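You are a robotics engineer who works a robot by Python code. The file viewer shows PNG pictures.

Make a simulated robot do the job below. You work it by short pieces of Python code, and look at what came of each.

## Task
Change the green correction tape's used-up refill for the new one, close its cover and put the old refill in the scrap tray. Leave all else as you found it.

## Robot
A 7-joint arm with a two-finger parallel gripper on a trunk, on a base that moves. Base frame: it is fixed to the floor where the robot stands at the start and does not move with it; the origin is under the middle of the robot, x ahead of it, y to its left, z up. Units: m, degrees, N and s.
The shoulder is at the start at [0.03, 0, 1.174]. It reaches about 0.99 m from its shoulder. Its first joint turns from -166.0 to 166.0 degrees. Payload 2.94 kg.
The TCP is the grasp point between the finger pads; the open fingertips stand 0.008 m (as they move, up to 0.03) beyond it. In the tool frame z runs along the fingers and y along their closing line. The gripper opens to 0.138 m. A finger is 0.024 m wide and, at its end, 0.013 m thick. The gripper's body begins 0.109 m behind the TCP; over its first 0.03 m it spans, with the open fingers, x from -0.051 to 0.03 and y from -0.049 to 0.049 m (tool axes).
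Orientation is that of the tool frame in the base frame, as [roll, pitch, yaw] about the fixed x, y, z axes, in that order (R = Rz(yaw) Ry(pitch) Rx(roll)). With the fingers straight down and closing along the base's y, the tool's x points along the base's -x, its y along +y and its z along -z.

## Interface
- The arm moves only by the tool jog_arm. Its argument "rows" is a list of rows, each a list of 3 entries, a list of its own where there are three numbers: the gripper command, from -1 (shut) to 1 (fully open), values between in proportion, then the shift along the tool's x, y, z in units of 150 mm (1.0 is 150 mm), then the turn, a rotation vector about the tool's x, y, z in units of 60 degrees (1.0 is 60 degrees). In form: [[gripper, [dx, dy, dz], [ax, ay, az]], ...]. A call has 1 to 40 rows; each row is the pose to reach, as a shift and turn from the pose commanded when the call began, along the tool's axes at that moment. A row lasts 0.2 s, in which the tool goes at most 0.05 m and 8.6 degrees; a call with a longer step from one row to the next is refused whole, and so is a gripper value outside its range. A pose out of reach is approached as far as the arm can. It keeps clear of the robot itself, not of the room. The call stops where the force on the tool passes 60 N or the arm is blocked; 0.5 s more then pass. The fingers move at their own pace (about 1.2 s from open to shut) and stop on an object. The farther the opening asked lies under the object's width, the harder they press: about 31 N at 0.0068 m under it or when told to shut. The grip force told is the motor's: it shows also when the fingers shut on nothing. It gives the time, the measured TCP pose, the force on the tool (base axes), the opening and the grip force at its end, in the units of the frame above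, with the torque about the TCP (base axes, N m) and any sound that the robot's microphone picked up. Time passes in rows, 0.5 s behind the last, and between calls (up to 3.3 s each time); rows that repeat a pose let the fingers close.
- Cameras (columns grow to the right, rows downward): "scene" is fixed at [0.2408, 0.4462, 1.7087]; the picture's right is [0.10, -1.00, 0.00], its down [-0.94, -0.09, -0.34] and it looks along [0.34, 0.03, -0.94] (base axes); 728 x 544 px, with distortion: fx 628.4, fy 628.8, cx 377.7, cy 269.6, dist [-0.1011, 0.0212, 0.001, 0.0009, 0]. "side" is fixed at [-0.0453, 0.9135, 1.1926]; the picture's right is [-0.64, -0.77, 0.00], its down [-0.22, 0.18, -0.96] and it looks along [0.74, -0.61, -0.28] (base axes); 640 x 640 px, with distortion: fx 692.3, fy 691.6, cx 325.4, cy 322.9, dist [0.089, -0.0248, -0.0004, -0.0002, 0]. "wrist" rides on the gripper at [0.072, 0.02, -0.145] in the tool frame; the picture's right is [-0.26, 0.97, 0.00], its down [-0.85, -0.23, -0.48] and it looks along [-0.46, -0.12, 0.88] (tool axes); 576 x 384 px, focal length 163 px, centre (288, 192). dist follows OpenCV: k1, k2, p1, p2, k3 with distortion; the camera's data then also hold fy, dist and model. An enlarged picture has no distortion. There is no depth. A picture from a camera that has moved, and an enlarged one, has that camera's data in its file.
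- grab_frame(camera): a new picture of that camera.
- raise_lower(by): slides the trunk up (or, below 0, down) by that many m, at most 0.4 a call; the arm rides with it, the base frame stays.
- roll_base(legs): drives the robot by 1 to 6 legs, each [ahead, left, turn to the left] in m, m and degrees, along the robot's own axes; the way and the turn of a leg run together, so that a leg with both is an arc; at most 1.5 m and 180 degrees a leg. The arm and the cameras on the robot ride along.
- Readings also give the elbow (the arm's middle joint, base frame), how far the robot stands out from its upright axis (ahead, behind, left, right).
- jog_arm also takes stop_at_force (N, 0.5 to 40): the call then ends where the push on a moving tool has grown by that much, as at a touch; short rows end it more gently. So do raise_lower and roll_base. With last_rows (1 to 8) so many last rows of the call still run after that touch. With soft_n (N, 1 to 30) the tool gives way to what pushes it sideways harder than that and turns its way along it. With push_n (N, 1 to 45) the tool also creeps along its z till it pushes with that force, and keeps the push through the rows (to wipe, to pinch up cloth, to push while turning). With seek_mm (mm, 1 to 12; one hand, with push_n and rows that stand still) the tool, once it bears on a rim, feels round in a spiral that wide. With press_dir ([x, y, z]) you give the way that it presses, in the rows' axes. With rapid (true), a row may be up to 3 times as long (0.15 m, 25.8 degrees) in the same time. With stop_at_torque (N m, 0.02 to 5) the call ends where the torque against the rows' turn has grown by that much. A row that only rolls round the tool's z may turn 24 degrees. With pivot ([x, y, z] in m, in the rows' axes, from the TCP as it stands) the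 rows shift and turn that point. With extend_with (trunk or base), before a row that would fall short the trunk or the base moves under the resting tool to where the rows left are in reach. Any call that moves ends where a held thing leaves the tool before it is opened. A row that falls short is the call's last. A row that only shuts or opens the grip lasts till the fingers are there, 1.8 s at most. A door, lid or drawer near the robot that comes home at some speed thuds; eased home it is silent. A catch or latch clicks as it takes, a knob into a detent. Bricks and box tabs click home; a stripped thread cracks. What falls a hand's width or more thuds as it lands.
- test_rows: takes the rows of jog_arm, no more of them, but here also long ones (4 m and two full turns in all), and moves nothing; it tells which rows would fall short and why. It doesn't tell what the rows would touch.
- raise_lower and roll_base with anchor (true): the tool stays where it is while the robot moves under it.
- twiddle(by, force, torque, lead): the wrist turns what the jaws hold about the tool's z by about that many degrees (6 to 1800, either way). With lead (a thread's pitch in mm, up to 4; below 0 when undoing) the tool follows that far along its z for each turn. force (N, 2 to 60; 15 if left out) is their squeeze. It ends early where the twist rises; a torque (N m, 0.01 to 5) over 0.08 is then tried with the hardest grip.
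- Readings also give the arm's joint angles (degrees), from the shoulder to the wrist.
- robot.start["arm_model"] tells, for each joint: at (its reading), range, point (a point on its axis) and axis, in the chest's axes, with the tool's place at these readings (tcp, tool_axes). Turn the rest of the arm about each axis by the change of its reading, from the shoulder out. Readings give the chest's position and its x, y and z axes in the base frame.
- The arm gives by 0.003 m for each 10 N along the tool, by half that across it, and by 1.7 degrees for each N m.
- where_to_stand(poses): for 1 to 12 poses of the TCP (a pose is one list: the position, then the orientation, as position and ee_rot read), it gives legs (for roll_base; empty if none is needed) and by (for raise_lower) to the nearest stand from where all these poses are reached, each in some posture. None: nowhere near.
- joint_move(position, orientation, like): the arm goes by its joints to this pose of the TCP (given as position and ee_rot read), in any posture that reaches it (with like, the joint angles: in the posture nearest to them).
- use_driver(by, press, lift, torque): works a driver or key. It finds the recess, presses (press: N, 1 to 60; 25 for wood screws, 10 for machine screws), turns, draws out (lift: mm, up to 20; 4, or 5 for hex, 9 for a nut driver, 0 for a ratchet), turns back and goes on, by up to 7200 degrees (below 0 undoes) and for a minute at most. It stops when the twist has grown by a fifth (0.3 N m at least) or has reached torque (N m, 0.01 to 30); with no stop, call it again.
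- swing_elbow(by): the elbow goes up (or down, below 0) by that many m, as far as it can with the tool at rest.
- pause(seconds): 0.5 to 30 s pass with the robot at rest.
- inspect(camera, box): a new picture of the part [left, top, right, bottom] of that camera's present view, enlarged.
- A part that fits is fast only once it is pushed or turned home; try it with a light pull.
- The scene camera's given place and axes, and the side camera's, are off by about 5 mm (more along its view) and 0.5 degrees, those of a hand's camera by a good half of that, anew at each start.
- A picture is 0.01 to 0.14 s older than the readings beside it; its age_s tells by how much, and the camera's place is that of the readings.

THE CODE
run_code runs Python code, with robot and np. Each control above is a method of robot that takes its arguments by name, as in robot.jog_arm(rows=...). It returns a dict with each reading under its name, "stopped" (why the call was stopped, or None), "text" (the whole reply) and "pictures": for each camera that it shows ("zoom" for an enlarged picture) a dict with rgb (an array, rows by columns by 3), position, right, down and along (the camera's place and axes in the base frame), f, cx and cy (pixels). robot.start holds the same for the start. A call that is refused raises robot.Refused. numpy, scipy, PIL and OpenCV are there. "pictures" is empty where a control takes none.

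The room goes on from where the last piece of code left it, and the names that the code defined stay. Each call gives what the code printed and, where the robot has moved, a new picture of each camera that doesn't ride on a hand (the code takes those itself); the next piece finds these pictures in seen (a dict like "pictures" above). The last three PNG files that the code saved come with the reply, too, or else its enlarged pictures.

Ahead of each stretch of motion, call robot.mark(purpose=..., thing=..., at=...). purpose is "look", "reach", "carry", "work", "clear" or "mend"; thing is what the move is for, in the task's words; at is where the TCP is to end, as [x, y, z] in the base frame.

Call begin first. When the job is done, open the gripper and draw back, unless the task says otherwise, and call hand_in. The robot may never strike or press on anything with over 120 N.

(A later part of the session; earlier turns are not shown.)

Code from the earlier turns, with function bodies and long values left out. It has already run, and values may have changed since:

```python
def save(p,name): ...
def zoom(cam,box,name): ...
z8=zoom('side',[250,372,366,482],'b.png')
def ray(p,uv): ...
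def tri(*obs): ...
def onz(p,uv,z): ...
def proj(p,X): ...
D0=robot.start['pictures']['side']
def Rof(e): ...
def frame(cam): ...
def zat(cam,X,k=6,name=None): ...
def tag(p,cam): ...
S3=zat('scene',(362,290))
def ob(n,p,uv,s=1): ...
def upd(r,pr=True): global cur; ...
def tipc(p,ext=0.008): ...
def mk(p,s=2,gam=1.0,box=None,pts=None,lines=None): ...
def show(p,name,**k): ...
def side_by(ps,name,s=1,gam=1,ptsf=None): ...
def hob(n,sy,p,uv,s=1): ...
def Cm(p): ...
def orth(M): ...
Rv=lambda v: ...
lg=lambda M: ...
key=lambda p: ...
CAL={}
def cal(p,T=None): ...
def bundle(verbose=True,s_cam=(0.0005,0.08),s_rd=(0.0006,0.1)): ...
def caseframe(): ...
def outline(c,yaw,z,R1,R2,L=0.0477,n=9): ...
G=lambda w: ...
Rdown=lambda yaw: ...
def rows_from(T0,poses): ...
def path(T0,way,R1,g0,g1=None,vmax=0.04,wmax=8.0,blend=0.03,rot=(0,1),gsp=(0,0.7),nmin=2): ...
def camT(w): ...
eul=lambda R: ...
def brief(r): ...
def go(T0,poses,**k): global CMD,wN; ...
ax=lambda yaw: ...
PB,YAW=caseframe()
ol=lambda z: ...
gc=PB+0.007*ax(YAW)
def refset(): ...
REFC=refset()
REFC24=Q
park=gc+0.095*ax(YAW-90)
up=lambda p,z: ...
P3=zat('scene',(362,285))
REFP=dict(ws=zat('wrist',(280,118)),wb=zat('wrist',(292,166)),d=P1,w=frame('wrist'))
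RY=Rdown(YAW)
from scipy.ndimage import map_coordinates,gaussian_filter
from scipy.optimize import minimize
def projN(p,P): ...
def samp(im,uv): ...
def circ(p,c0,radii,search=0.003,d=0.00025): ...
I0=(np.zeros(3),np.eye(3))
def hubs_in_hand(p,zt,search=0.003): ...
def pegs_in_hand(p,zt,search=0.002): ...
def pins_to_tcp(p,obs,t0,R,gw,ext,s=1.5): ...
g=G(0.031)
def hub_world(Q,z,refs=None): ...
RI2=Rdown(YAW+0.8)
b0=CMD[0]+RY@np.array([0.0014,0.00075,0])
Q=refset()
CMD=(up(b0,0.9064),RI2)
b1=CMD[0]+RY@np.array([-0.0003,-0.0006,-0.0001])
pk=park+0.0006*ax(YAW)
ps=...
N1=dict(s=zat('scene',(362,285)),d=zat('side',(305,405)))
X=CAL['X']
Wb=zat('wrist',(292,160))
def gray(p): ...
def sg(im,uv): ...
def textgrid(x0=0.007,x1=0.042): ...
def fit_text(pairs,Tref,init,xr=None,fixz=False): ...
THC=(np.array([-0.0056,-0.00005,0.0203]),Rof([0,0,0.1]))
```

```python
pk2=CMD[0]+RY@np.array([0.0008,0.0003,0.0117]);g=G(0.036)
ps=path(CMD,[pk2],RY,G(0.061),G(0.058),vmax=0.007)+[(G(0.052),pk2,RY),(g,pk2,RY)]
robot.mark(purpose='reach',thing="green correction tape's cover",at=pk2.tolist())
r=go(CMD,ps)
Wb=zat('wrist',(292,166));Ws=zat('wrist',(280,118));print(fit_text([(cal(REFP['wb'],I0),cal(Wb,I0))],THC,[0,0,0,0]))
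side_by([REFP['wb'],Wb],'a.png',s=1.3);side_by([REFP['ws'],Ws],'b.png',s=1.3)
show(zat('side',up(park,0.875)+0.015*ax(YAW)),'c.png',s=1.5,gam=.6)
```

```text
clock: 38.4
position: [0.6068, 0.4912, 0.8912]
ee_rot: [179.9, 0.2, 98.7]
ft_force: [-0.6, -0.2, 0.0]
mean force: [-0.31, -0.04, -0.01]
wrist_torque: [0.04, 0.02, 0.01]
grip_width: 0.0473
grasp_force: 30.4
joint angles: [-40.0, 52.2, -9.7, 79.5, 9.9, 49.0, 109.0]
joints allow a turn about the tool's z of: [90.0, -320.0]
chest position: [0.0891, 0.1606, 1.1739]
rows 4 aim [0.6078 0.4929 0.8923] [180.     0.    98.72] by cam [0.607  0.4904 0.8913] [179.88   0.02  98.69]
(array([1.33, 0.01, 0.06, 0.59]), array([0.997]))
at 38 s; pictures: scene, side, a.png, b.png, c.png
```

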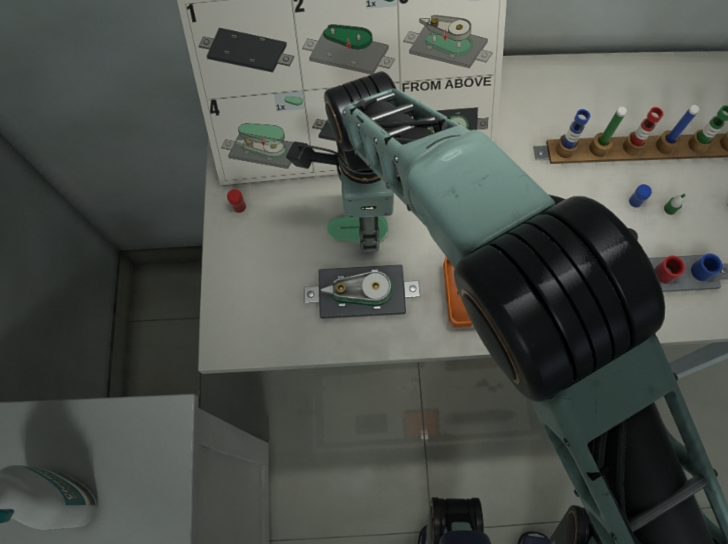

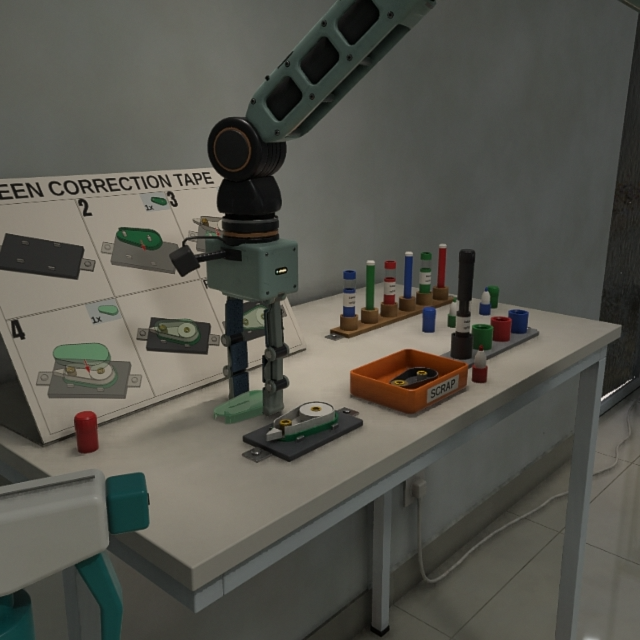

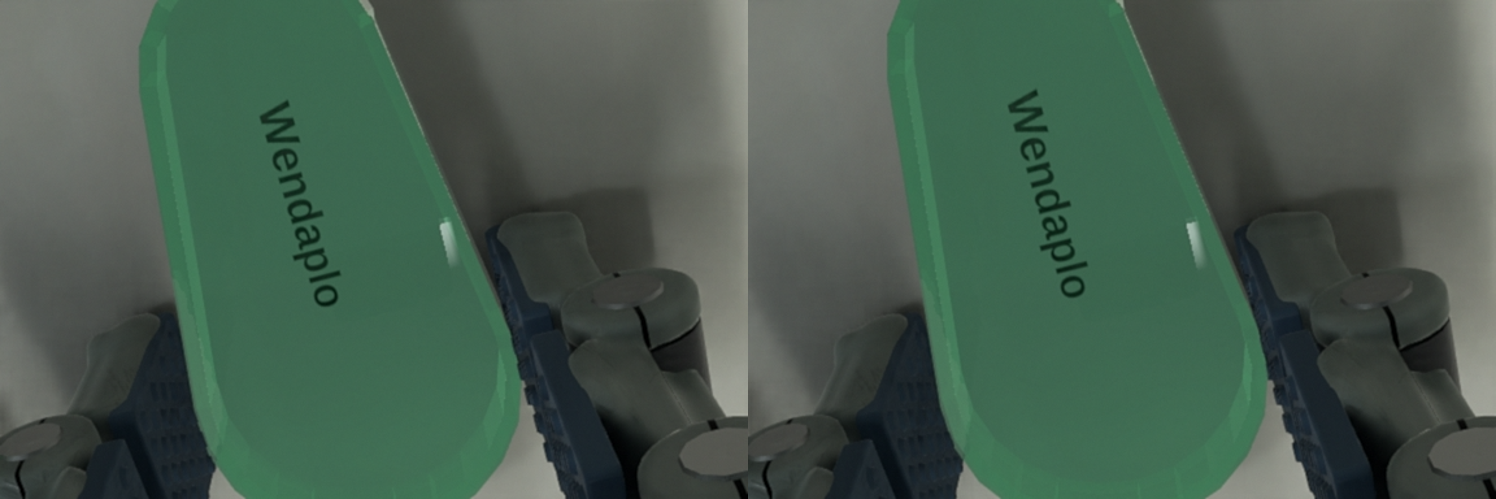

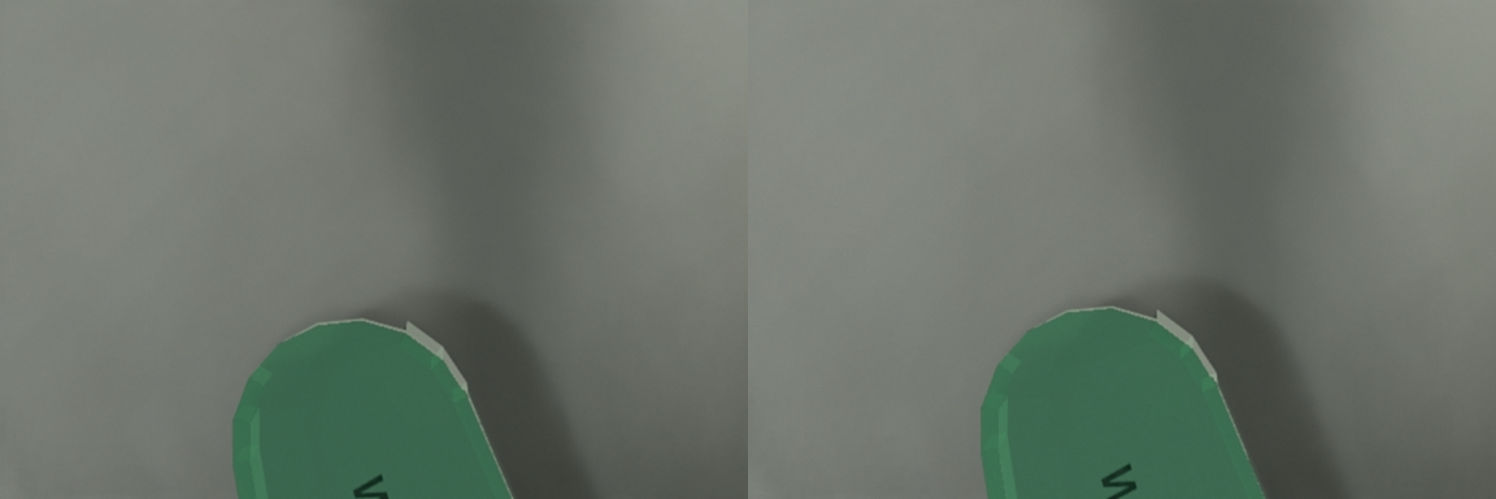

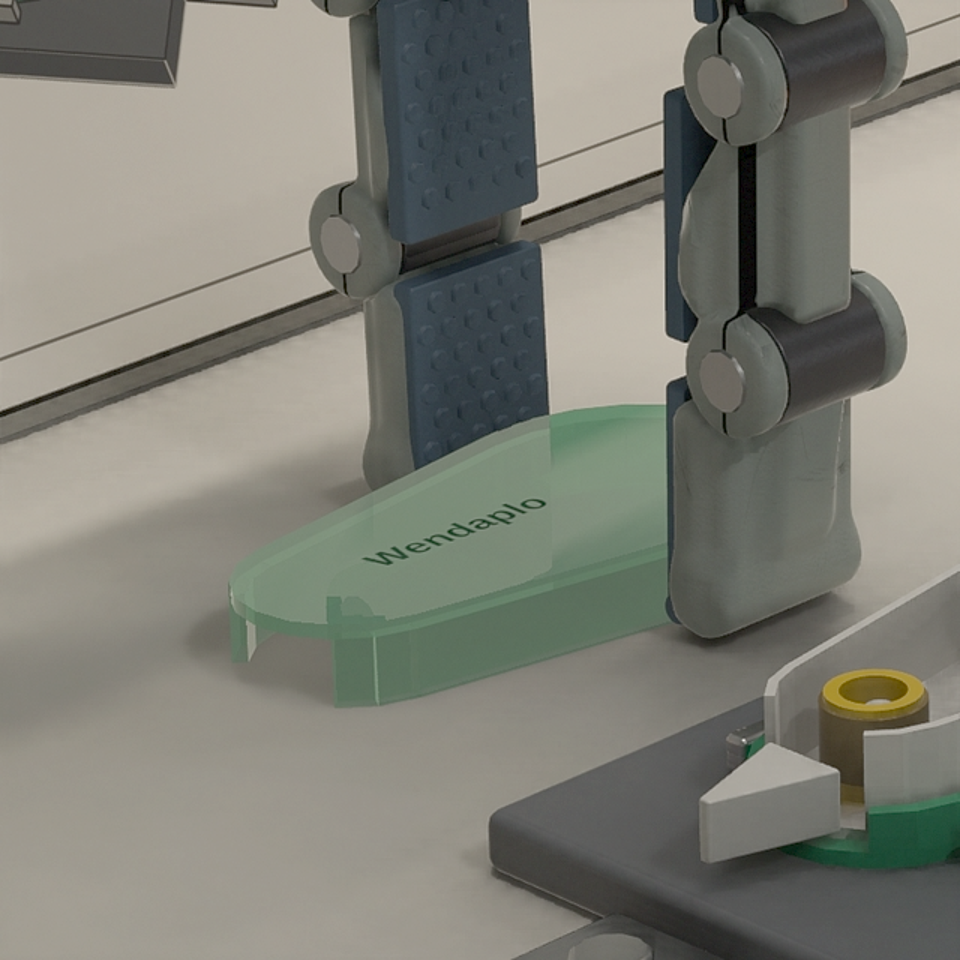

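```python
RC=Rdown(YAW+0.55);c0=gc+RY@np.array([0.0003,0.0001,0])
ps=path(CMD,[up(pk2,0.943),up(c0,0.943),up(c0,0.924)],RC,g,vmax=0.025,blend=0.022,rot=(0.2,0.8))+[(g,up(c0,z),RC) for z in(0.9215,0.9203,0.9198)]
robot.mark(purpose='carry',thing="green correction tape's cover",at=up(c0,0.9198).tolist())
r=go(CMD,ps)
Q=refset();side_by([Q['ws'],Q['wb']],'a.png',gam=.8,s=1.3);show(Q['d'],'b.png',s=1.5,gam=.6);show(Q['s'],'c.png',s=1.5,gam=.7)
TWC=(up(PB,0.8864),RY)
def cover_state(Q,dz):
    a=fit_text([(cal(REFP['wb'],I0),cal(Q['wb'],I0))],THC,[1.3,0,0,0.6]);print('in hand',a)
    b=fit_text([(cal(REFC['s']),cal(Q['s'])),(cal(REFC['d']),cal(Q['d']))],TWC,[0,0,-dz,0],xr=[(0.02,0.042),(0.007,0.042)]);print('off the seat',b)
    return a[0],b[0]
a,b=cover_state(Q,12)
hubs_in_hand(Q['wb'],0.0236-b[2]*1e-3+a[2]*1e-3,0.004);pegs_in_hand(Q['wb'],0.0254-b[2]*1e-3+a[2]*1e-3,0.004)
```

```text
clock: 41.1
position: [0.5127, 0.476, 0.9211]
ee_rot: [-179.8, 0.0, 99.2]
ft_force: [0.6, -0.1, -0.7]
wrist_torque: [0.0, 0.02, 0.01]
grip_width: 0.0473
grasp_force: 31.0
joint angles: [-46.1, 38.9, -10.1, 100.6, 9.7, 41.6, 111.8]
joints allow a turn about the tool's z of: [100.0, -340.0]
chest position: [0.0891, 0.1607, 1.1739]
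rows 12 aim [0.5139 0.4774 0.9198] [180.     0.    99.27] by cam [0.5134 0.476  0.9213] [-179.78   -0.02   99.22]
in hand (array([1.34, 0.01, 0.06, 0.58]), array([0.996]))
off the seat (array([ -0.75,   1.64, -12.41,  -0.31]), array([0.387, 0.96 ]))
big [-4.55  1.5  36.07] (np.float64(0.993), np.float64(4.0)) small [37.27  0.53 36.07] (np.float64(0.999), np.float64(7.2)) L 41.83 ang -1.33
peg big [-4.92  0.76 37.87] (np.float64(1.033), np.float64(2.6)) small [36.17  0.79 37.87] (np.float64(0.278), np.float64(15.7)) L 41.08 ang 0.05
at 41 s; pictures: scene, side, a.png, b.png, c.png
```

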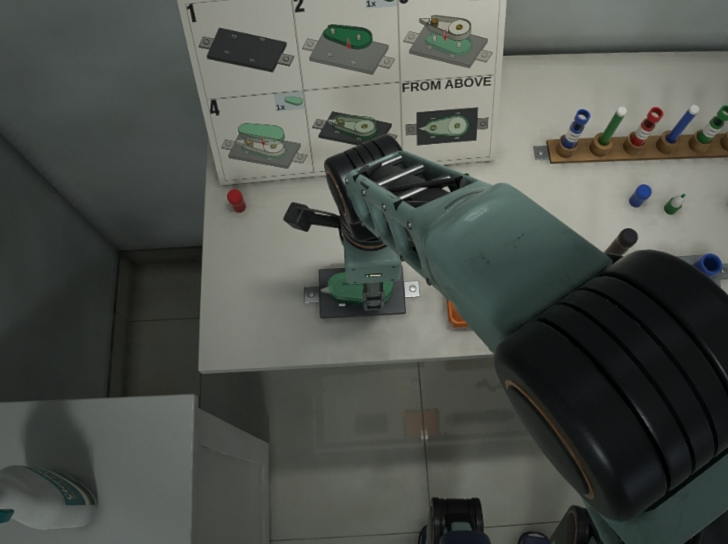

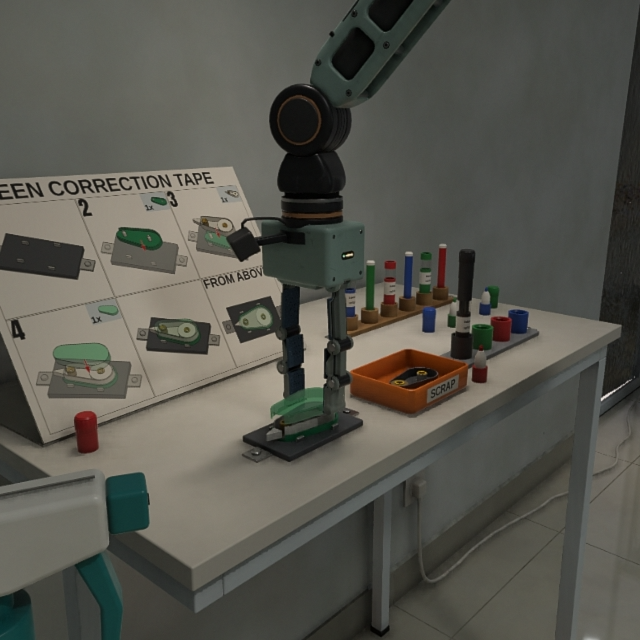

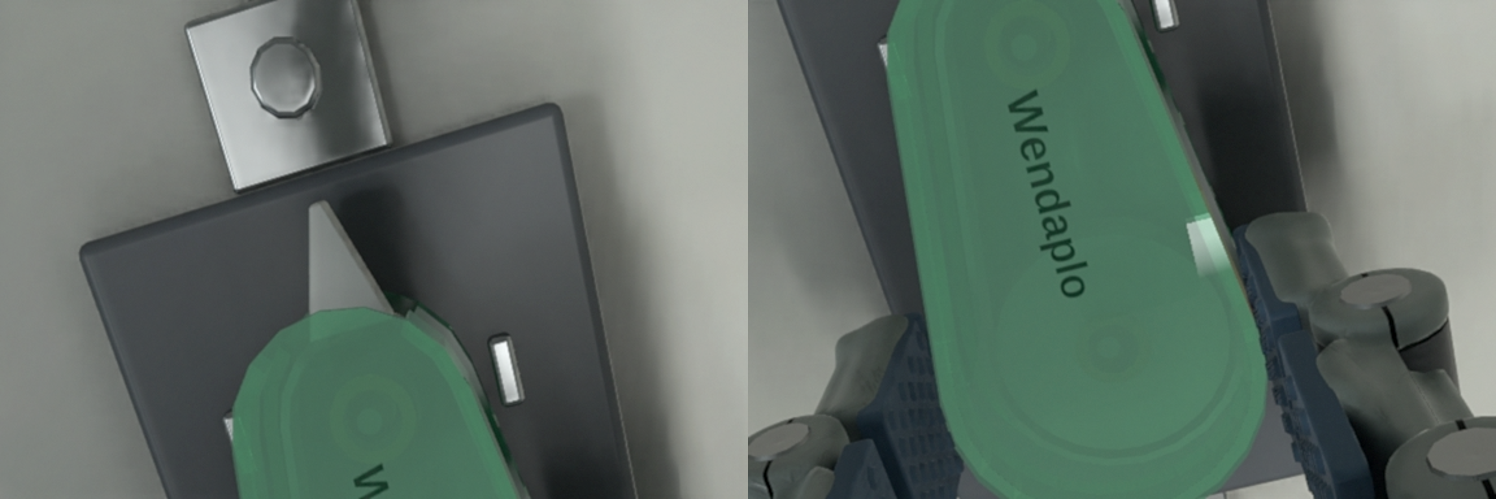

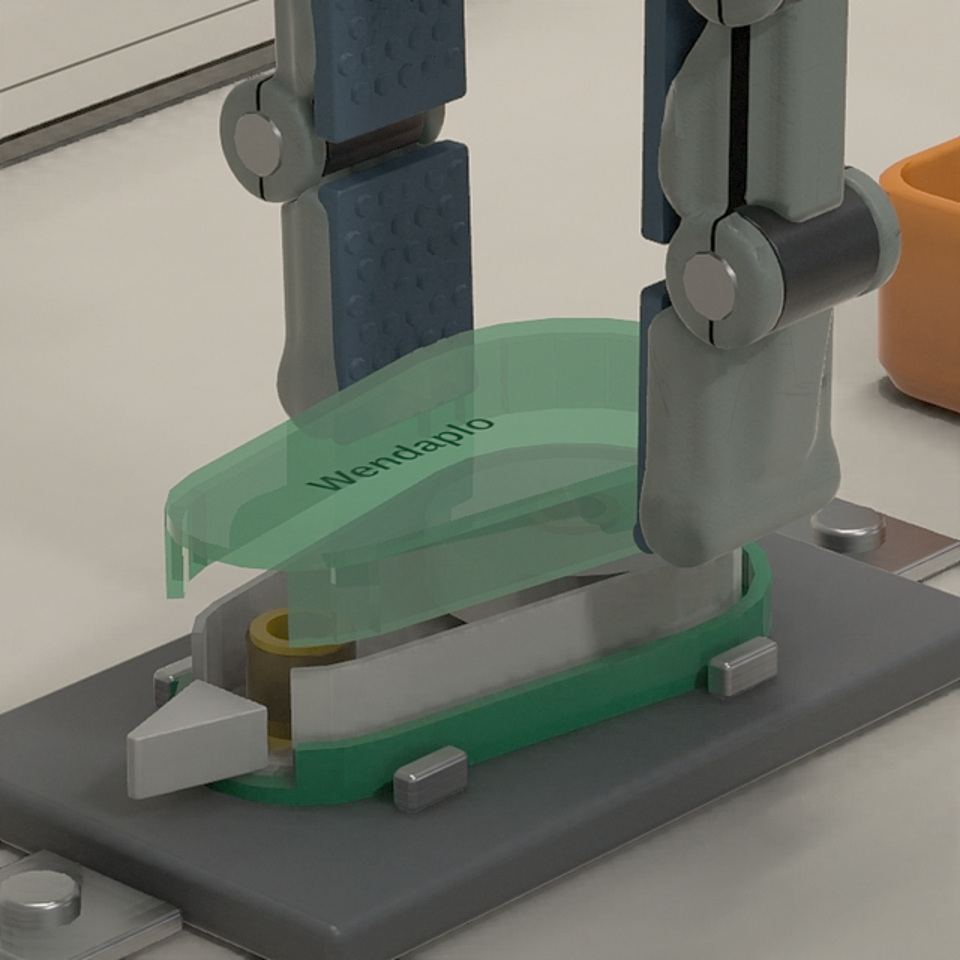

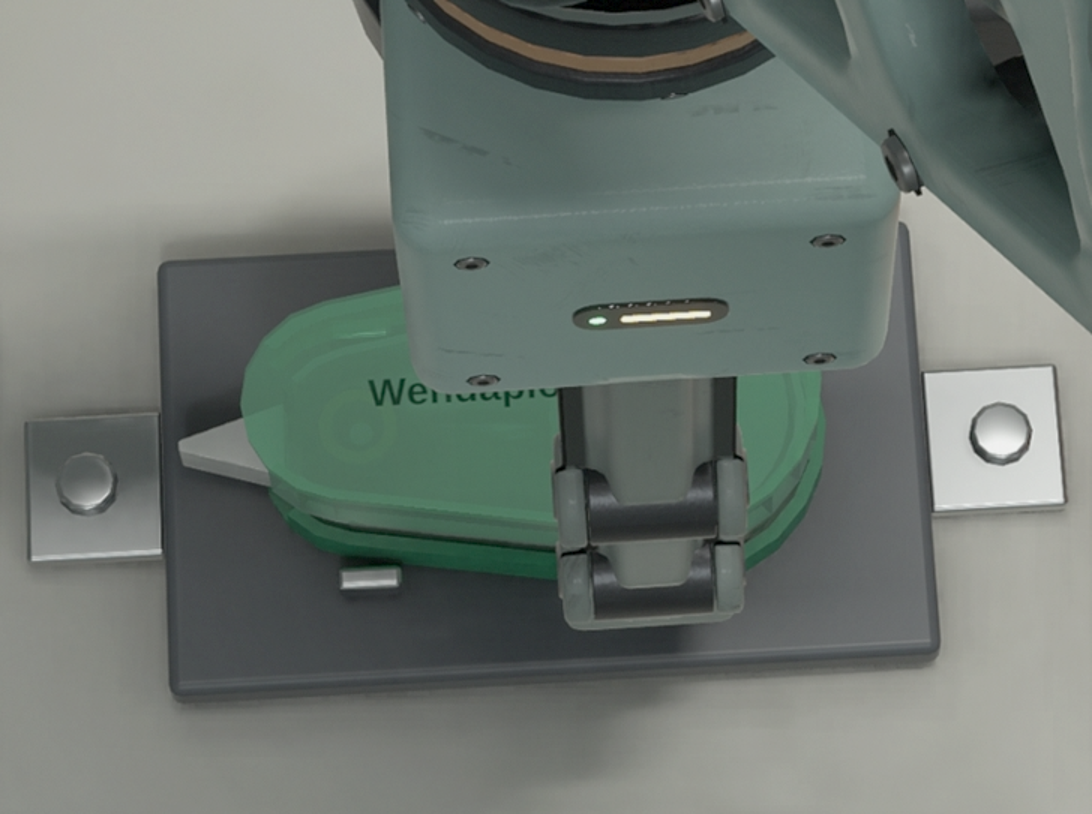

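```python
def cover_state(Q,dz,xs=0.0335):
    a=fit_text([(cal(REFP['wb'],I0),cal(Q['wb'],I0))],THC,[1.3,0,0,0.6]);print('in hand',a)
    b=fit_text([(cal(REFC['s']),cal(Q['s'])),(cal(REFC['d']),cal(Q['d']))],TWC,[0,0,-dz,0],xr=[(xs,0.045),(0.012,0.045)]);print('off the seat',b)
    return a[0],b[0]
a,b=cover_state(Q,13,0.0385)
for dz in (-b[2]-0.5,-b[2],-b[2]+0.5):
    zp=0.0254+dz*1e-3
    pb_=circ(cal(Q['wb'],I0),[-0.005,0.0007,zp],[0.00185],0.0006);ps_=circ(cal(Q['ws'],I0),[0.043,0.0012,zp],[0.00185],0.0006)
    hb_=circ(cal(Q['wb'],I0),[-0.0047,0.0013,zp-0.0018],[0.006,0.004],0.0006);hs_=circ(cal(Q['ws'],I0),[0.0433,0.0018,zp-0.0018],[0.006,0.004],0.0006)
    print(dz,[(c[0][:2]*1e3).round(2) for c in(pb_,ps_,hb_,hs_)])
print('cover axes in hand',[((THC[0]+THC[1]@(Rof([0,0,a[3]])@np.array([L,0,0])+a[:3]*1e-3))*1e3).round(2) for L in(0,0.048)])
print('ref pegs',[(circ(cal(REFC[k],I0),[x,0,0.0254],[0.00185],0.0006)[0]*1e3).round(2) for k,x in(('wb',-0.0056),('ws',0.0425))])
```

```text
in hand (array([1.34, 0.01, 0.06, 0.58]), array([0.996]))
off the seat (array([  1.28,  -0.54, -13.59,   0.05]), array([0.981, 0.974]))
13.09 [array([-5.18,  0.69]), array([42.58,  1.15]), array([-4.81,  1.48]), array([42.94,  1.84])]
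13.59 [array([-5.4 ,  0.64]), array([42.49,  1.1 ]), array([-5.02,  1.43]), array([42.86,  1.79])]
14.09 [array([-5.62,  0.59]), array([42.4 ,  1.05]), array([-5.24,  1.38]), array([42.77,  1.74])]
cover axes in hand [array([-4.26, -0.04, 20.36]), array([43.74,  0.53, 20.36])]
ref pegs [array([-5.46, -0.  , 25.4 ]), array([42.45,  0.04, 25.4 ])]
at 41 s; pictures: none, as the robot has not moved
```

```python
c1=CMD[0]+RY@np.array([-0.0010,0.0008,0])
ps=[(g,c1-[0,0,d/1000],RC) for d in (1.6,3.2,4.2)]
robot.mark(purpose='carry',thing="green correction tape's cover",at=ps[-1][1].tolist())
r=go(CMD,ps)
Q=refset();a,b=cover_state(Q,9.4,0.0385);show(Q['d'],'b.png',s=1.5,gam=.6)
```

```text
clock: 41.9
position: [0.5148, 0.4744, 0.9163]
ee_rot: [-179.8, 0.1, 99.2]
ft_force: [0.6, -0.6, -0.2]
wrist_torque: [-0.03, 0.0, 0.02]
grip_width: 0.0473
grasp_force: 30.4
joint angles: [-45.9, 39.4, -10.1, 100.5, 9.8, 41.2, 111.6]
joints allow a turn about the tool's z of: [100.0, -340.0]
chest position: [0.0891, 0.1607, 1.1739]
rows 3 aim [0.5148 0.4765 0.9156] [180.     0.    99.27] by cam [0.5159 0.4747 0.9158] [-179.72   -0.04   99.24]
in hand (array([1.34, 0.  , 0.07, 0.59]), array([0.996]))
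off the seat (array([ -0.01,   0.39, -10.13,   0.  ]), array([0.98 , 0.935]))
at 42 s; pictures: scene, side, b.png
```

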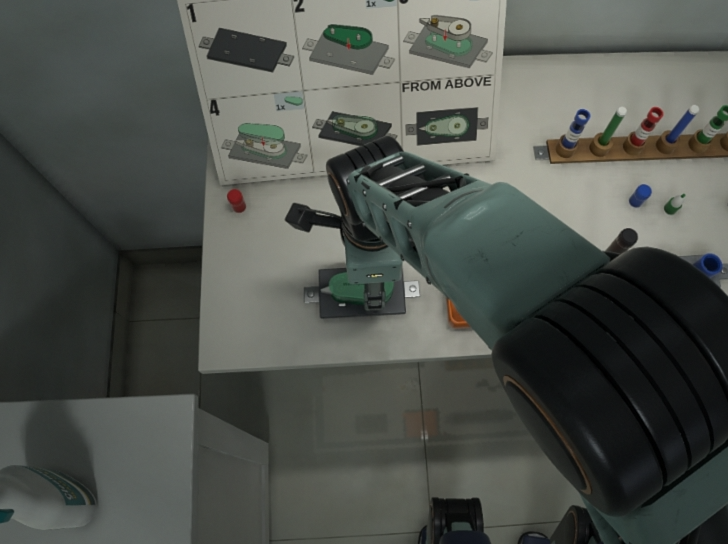

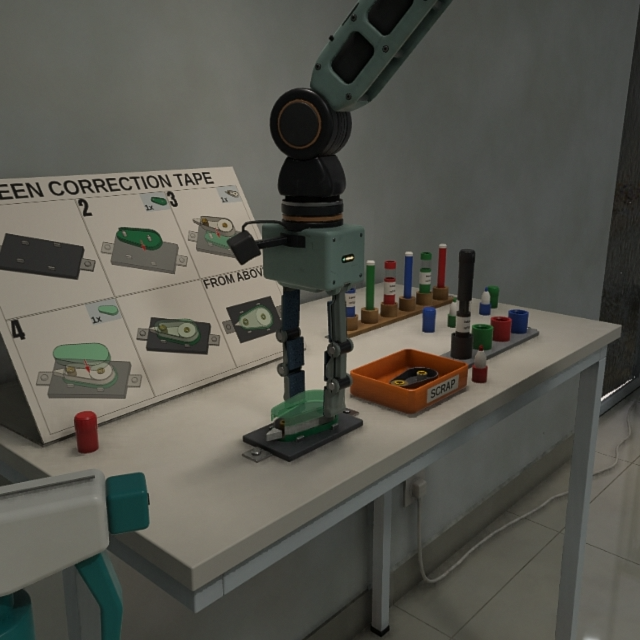

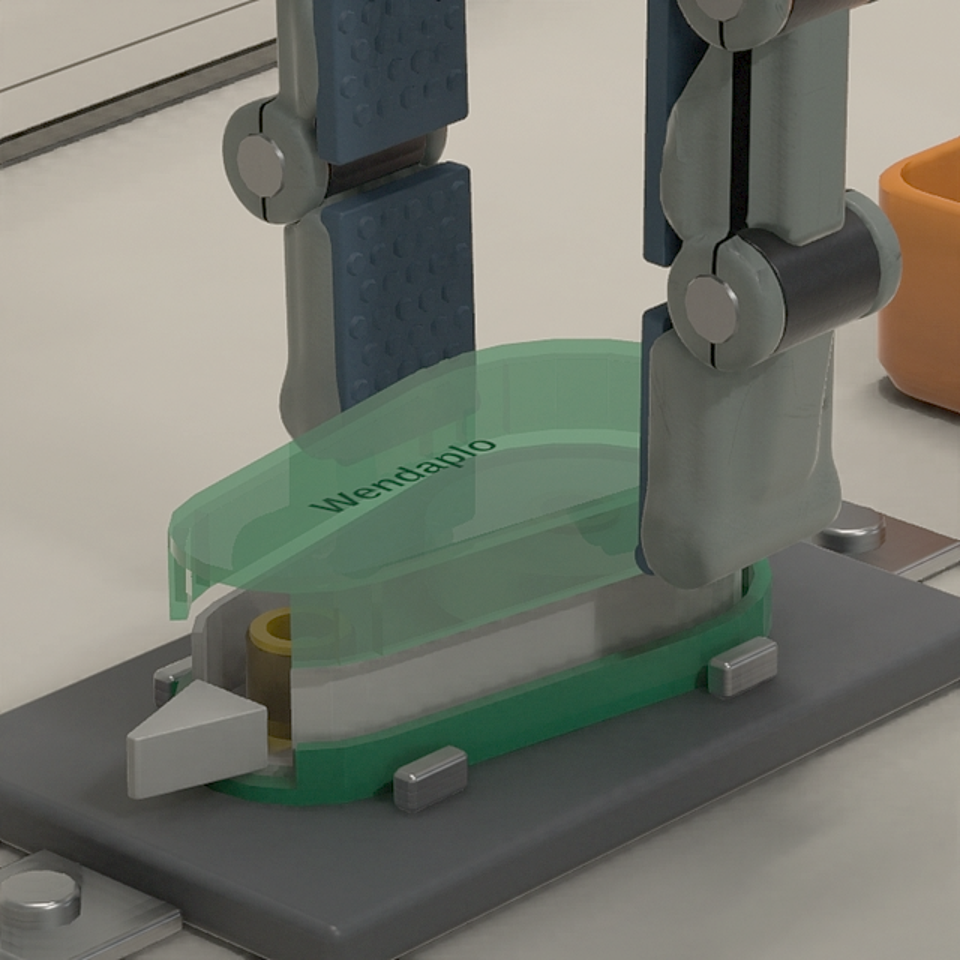

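```python
c2=CMD[0].copy()
ps=[(g,c2+RY@np.array([0.0001,y/1000,d/1000]),RC) for d,y in ((1.5,0),(3,0),(4.8,-0.1),(6.6,-0.25),(8.2,-0.35),(9.4,-0.35),(10.2,-0.35))]
robot.mark(purpose='work',thing="green correction tape's cover",at=ps[-1][1].tolist())
r=go(CMD,ps,stop_at_force=6)
Q=refset();a,b=cover_state(Q,max(0,(r['position'][2]-0.9068)*1e3),0.0335);show(Q['d'],'b.png',s=1.5,gam=.6)
```

```text
clock: 43.7
position: [0.5141, 0.4756, 0.907]
ee_rot: [179.9, 0.0, 99.3]
ft_force: [-0.6, -2.8, 3.7]
wrist_torque: [-0.03, -0.12, -0.01]
grip_width: 0.0473
grasp_force: 31.2
joint angles: [-45.9, 40.4, -9.9, 100.6, 10.0, 39.9, 111.6]
joints allow a turn about the tool's z of: [100.0, -340.0]
chest position: [0.0888, 0.1603, 1.174]
heard: snap
rows 7 aim [0.5145 0.4765 0.9054] [180.     0.    99.27] by cam [0.515  0.4758 0.9083] [179.97  -0.04  99.28]
in hand (array([ 1.32, -0.  ,  0.08,  0.58]), array([0.996]))
off the seat (array([ 1.06,  0.4 , -0.73,  0.17]), array([0.844, 0.983]))
at 44 s; pictures: scene, side, b.png
```

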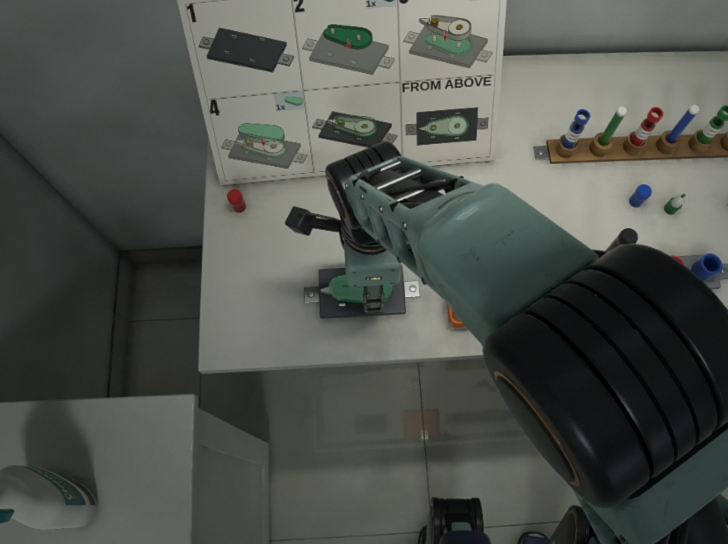

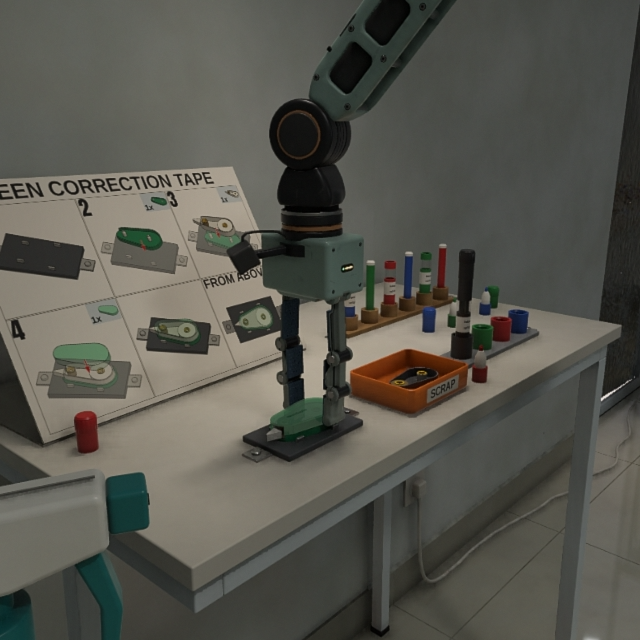

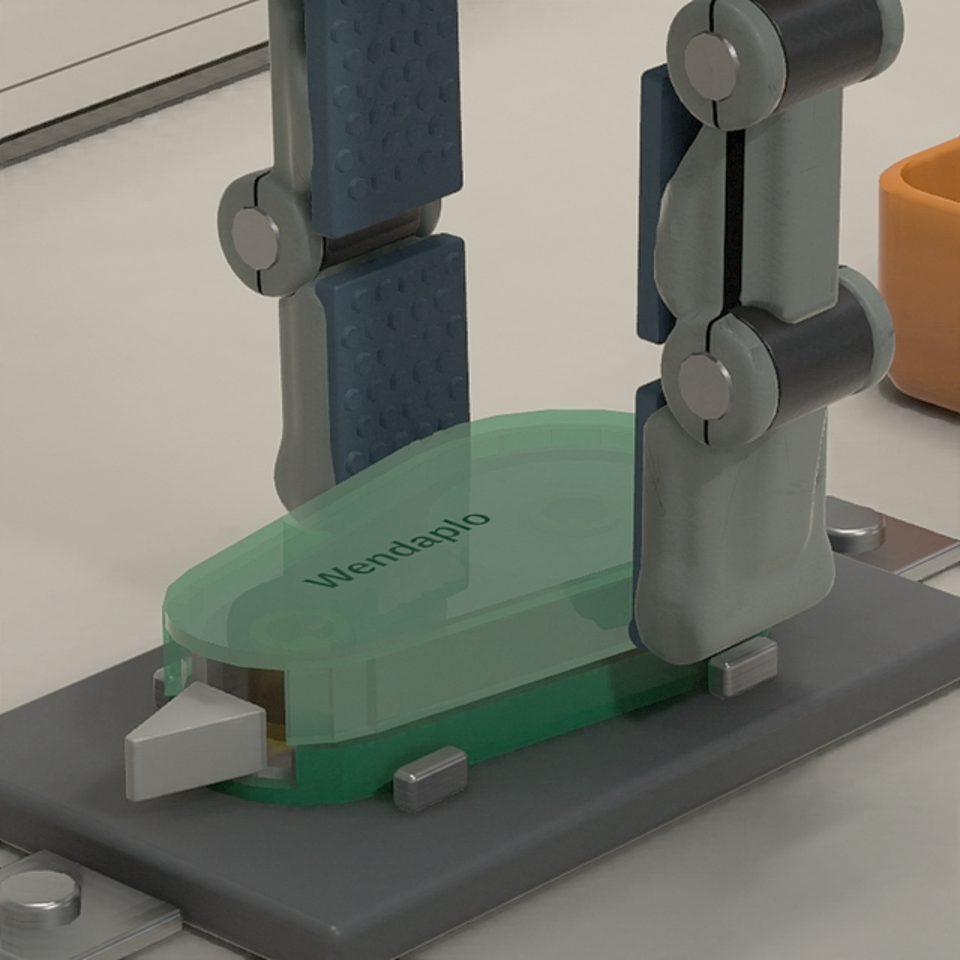

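```python
c3=CMD[0].copy()
ps=[(g,c3+RY@np.array([x,y,d])/1000,RC) for x,y,d in ((-0.7,-0.15,0.0),(-1.0,-0.25,0.8),(-1.0,-0.25,2.0),(-1.0,-0.25,3.0))]
robot.mark(purpose='work',thing="green correction tape's cover",at=up(ps[-1][1],0.9068).tolist())
r=go(CMD,ps)
Q=refset();a,b=cover_state(Q,0,0.0335);side_by([REFC['d'],Q['d']],'b.png',s=1.2,gam=.6)
```

```text
clock: 44.7
position: [0.514, 0.4744, 0.9066]
ee_rot: [179.9, 0.0, 99.4]
ft_force: [-4.1, -0.7, 9.5]
wrist_torque: [-0.03, -0.07, -0.04]
grip_width: 0.0473
grasp_force: 31.1
joint angles: [-45.8, 40.4, -9.9, 100.7, 10.1, 39.8, 111.3]
joints allow a turn about the tool's z of: [100.0, -340.0]
chest position: [0.0878, 0.1605, 1.1728]
rows 4 aim [0.5144 0.4755 0.9024] [180.     0.    99.27] by cam [0.5138 0.4736 0.9064] [179.99  -0.11  99.2 ]
in hand (array([ 1.31, -0.01,  0.06,  0.59]), array([0.996]))
off the seat (array([-0.04,  0.04,  0.01,  0.06]), array([0.859, 0.991]))
at 45 s; pictures: scene, side, b.png
```

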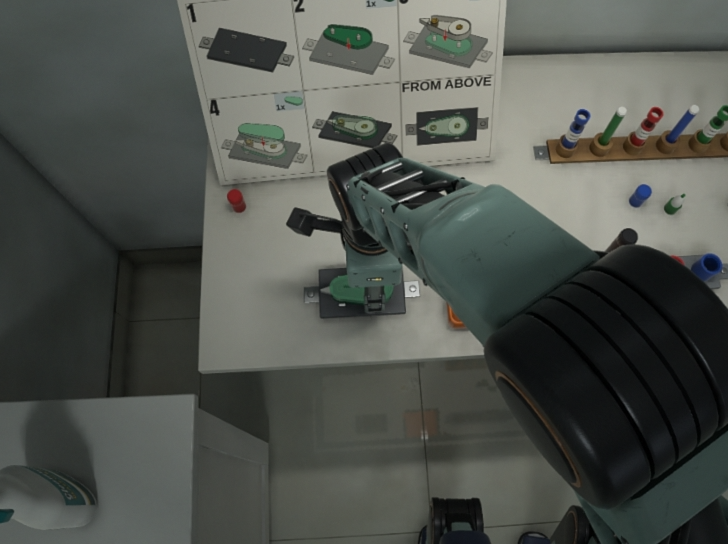

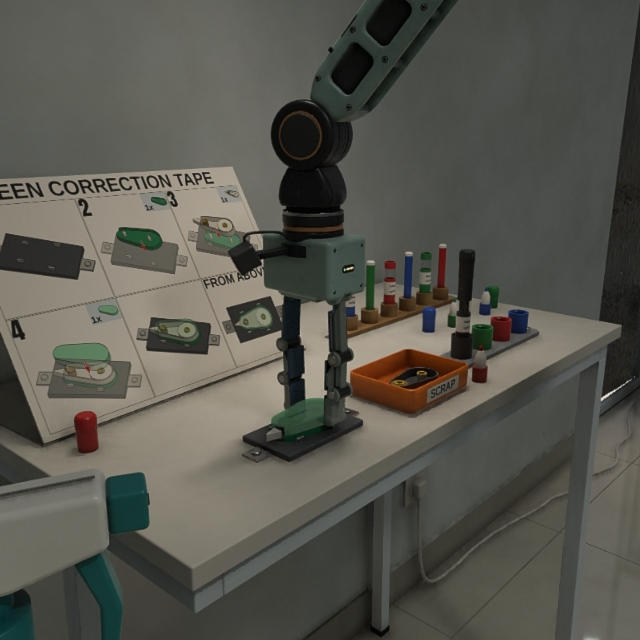

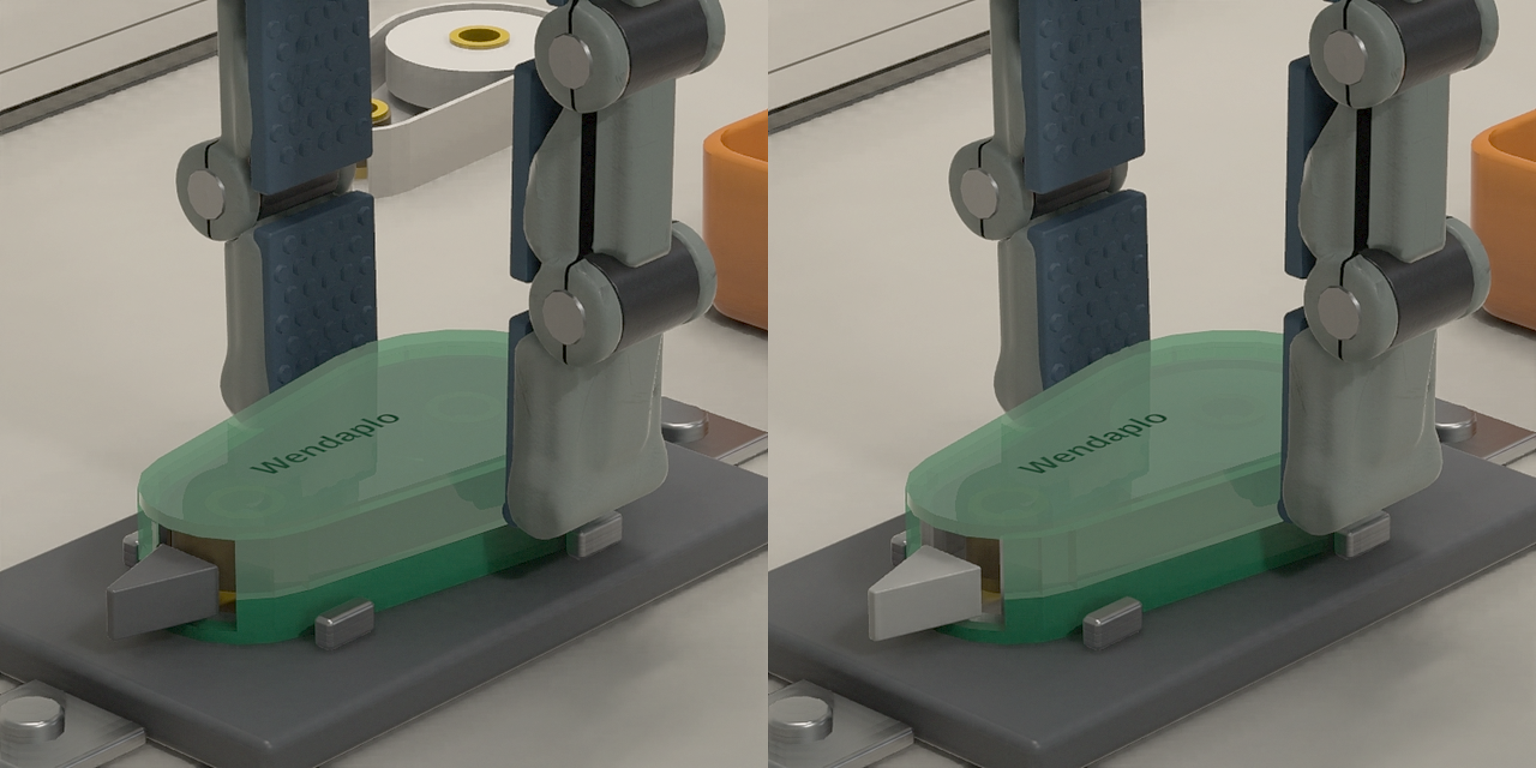

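```python
c4=CMD[0]+RY@np.array([0,-0.0004,0])
ps=[(g,up(c4,z),RC) for z in (0.9045,0.9060,0.9068,0.9073)]
robot.mark(purpose='work',thing="green correction tape's cover",at=ps[-1][1].tolist())
r=go(CMD,ps)
r=upd(robot.pause(seconds=0.5),False);brief(r)
Q=refset();a,b=cover_state(Q,0,0.0335);show(Q['d'],'b.png',s=1.2,gam=.6)
```

```text
clock: 45.6
position: [0.514, 0.4744, 0.9067]
ee_rot: [179.9, 0.0, 99.3]
ft_force: [-0.1, 1.5, -2.7]
wrist_torque: [0.03, -0.16, 0.01]
grip_width: 0.0473
grasp_force: 30.8
joint angles: [-45.9, 40.2, -10.0, 100.9, 10.0, 39.7, 111.4]
joints allow a turn about the tool's z of: [100.0, -340.0]
chest position: [0.0899, 0.1605, 1.1742]
rows 4 aim [0.514  0.4755 0.9073] [180.     0.    99.27] by cam [0.5138 0.4736 0.9063] [180.    -0.04  99.14]
clock: 46.1
position: [0.514, 0.4744, 0.9067]
ee_rot: [179.9, 0.0, 99.3]
ft_force: [-0.4, 1.7, -2.6]
mean force: [-0.94, 2.08, -2.7]
wrist_torque: [0.04, -0.13, 0.0]
grip_width: 0.0473
grasp_force: 30.8
joint angles: [-45.8, 40.2, -10.0, 101.0, 10.0, 39.7, 111.4]
chest position: [0.09, 0.1606, 1.1743]
in hand (array([1.36, 0.01, 0.04, 0.57]), array([0.996]))
off the seat (array([-0.04,  0.04, -0.  ,  0.06]), array([0.861, 0.991]))
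at 46 s; pictures: scene, side, b.png
```

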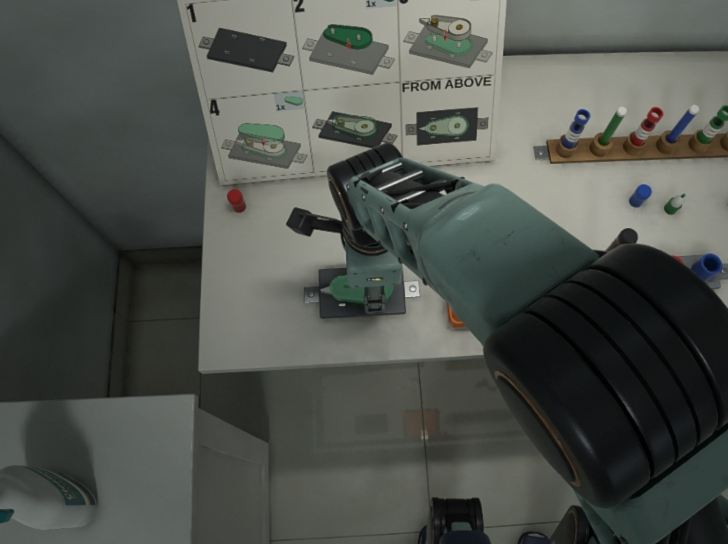

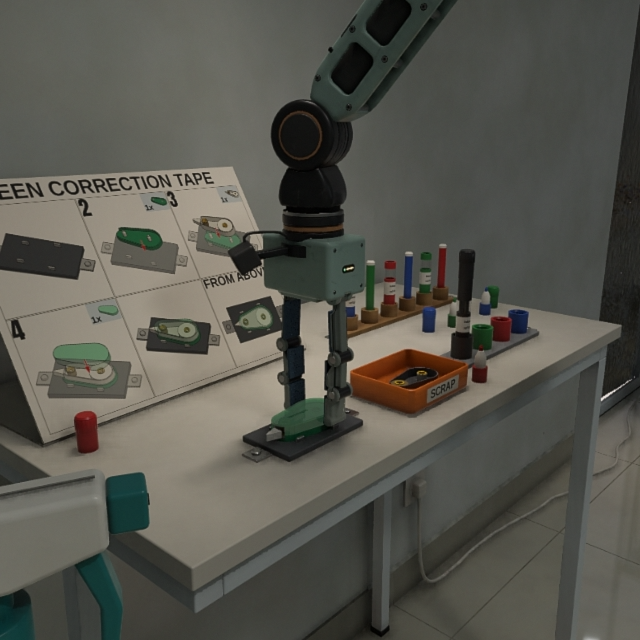

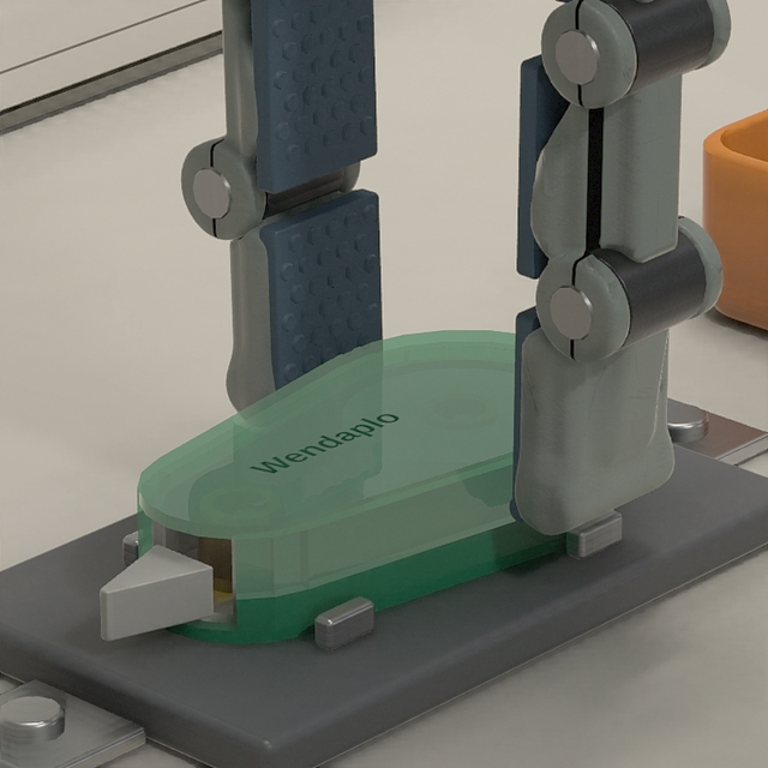

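```python
c5=up(c4,0.9064)+RY@np.array([0.0003,0,0]);end=np.array([0.47,0.40,1.07])
ps=[(G(0.047),c5,RC),(G(0.064),c5,RC)]+path((c5,RC),[up(c5,0.98),end],RC,G(0.064),1,vmax=0.04,blend=0.035,gsp=(0,0.8))
robot.mark(purpose='clear',thing="green correction tape's cover",at=end.tolist())
r=go(CMD,ps)
F=dict(s=zat('scene',(362,290)),d=zat('side',(305,405)))
print(fit_text([(cal(S3),cal(F['s'])),(cal(z8),cal(F['d']))],TWC,[0,0,0,0]))
side_by([F['s'],F['d']],'a.png',s=1.1,gam=.65)
show(zat('wrist',[0.52,0.39,0.87],k=2.5),'b.png',gam=.8)
side_by([D0,frame('side')],'c.png',s=1.15,gam=.75)
```

```text
clock: 48.6
position: [0.4687, 0.4002, 1.0721]
ee_rot: [-180.0, 0.0, 99.3]
ft_force: [0.1, 0.6, -0.1]
wrist_torque: [0.0, 0.01, 0.0]
grip_width: 0.138
grasp_force: 0.1
joint angles: [-46.7, 14.0, -14.4, 111.1, 4.3, 55.4, 111.2]
joints allow a turn about the tool's z of: [110.0, -340.0]
chest position: [0.0898, 0.1602, 1.1743]
rows 9 aim [0.47 0.4  1.07] [180.     0.    99.27] by cam [0.4707 0.4005 1.0716] [-179.95    0.     99.25]
(array([-0.  , -0.05,  0.01,  0.14]), array([0.945, 0.973]))
at 49 s; pictures: scene, side, a.png, b.png, c.png
```

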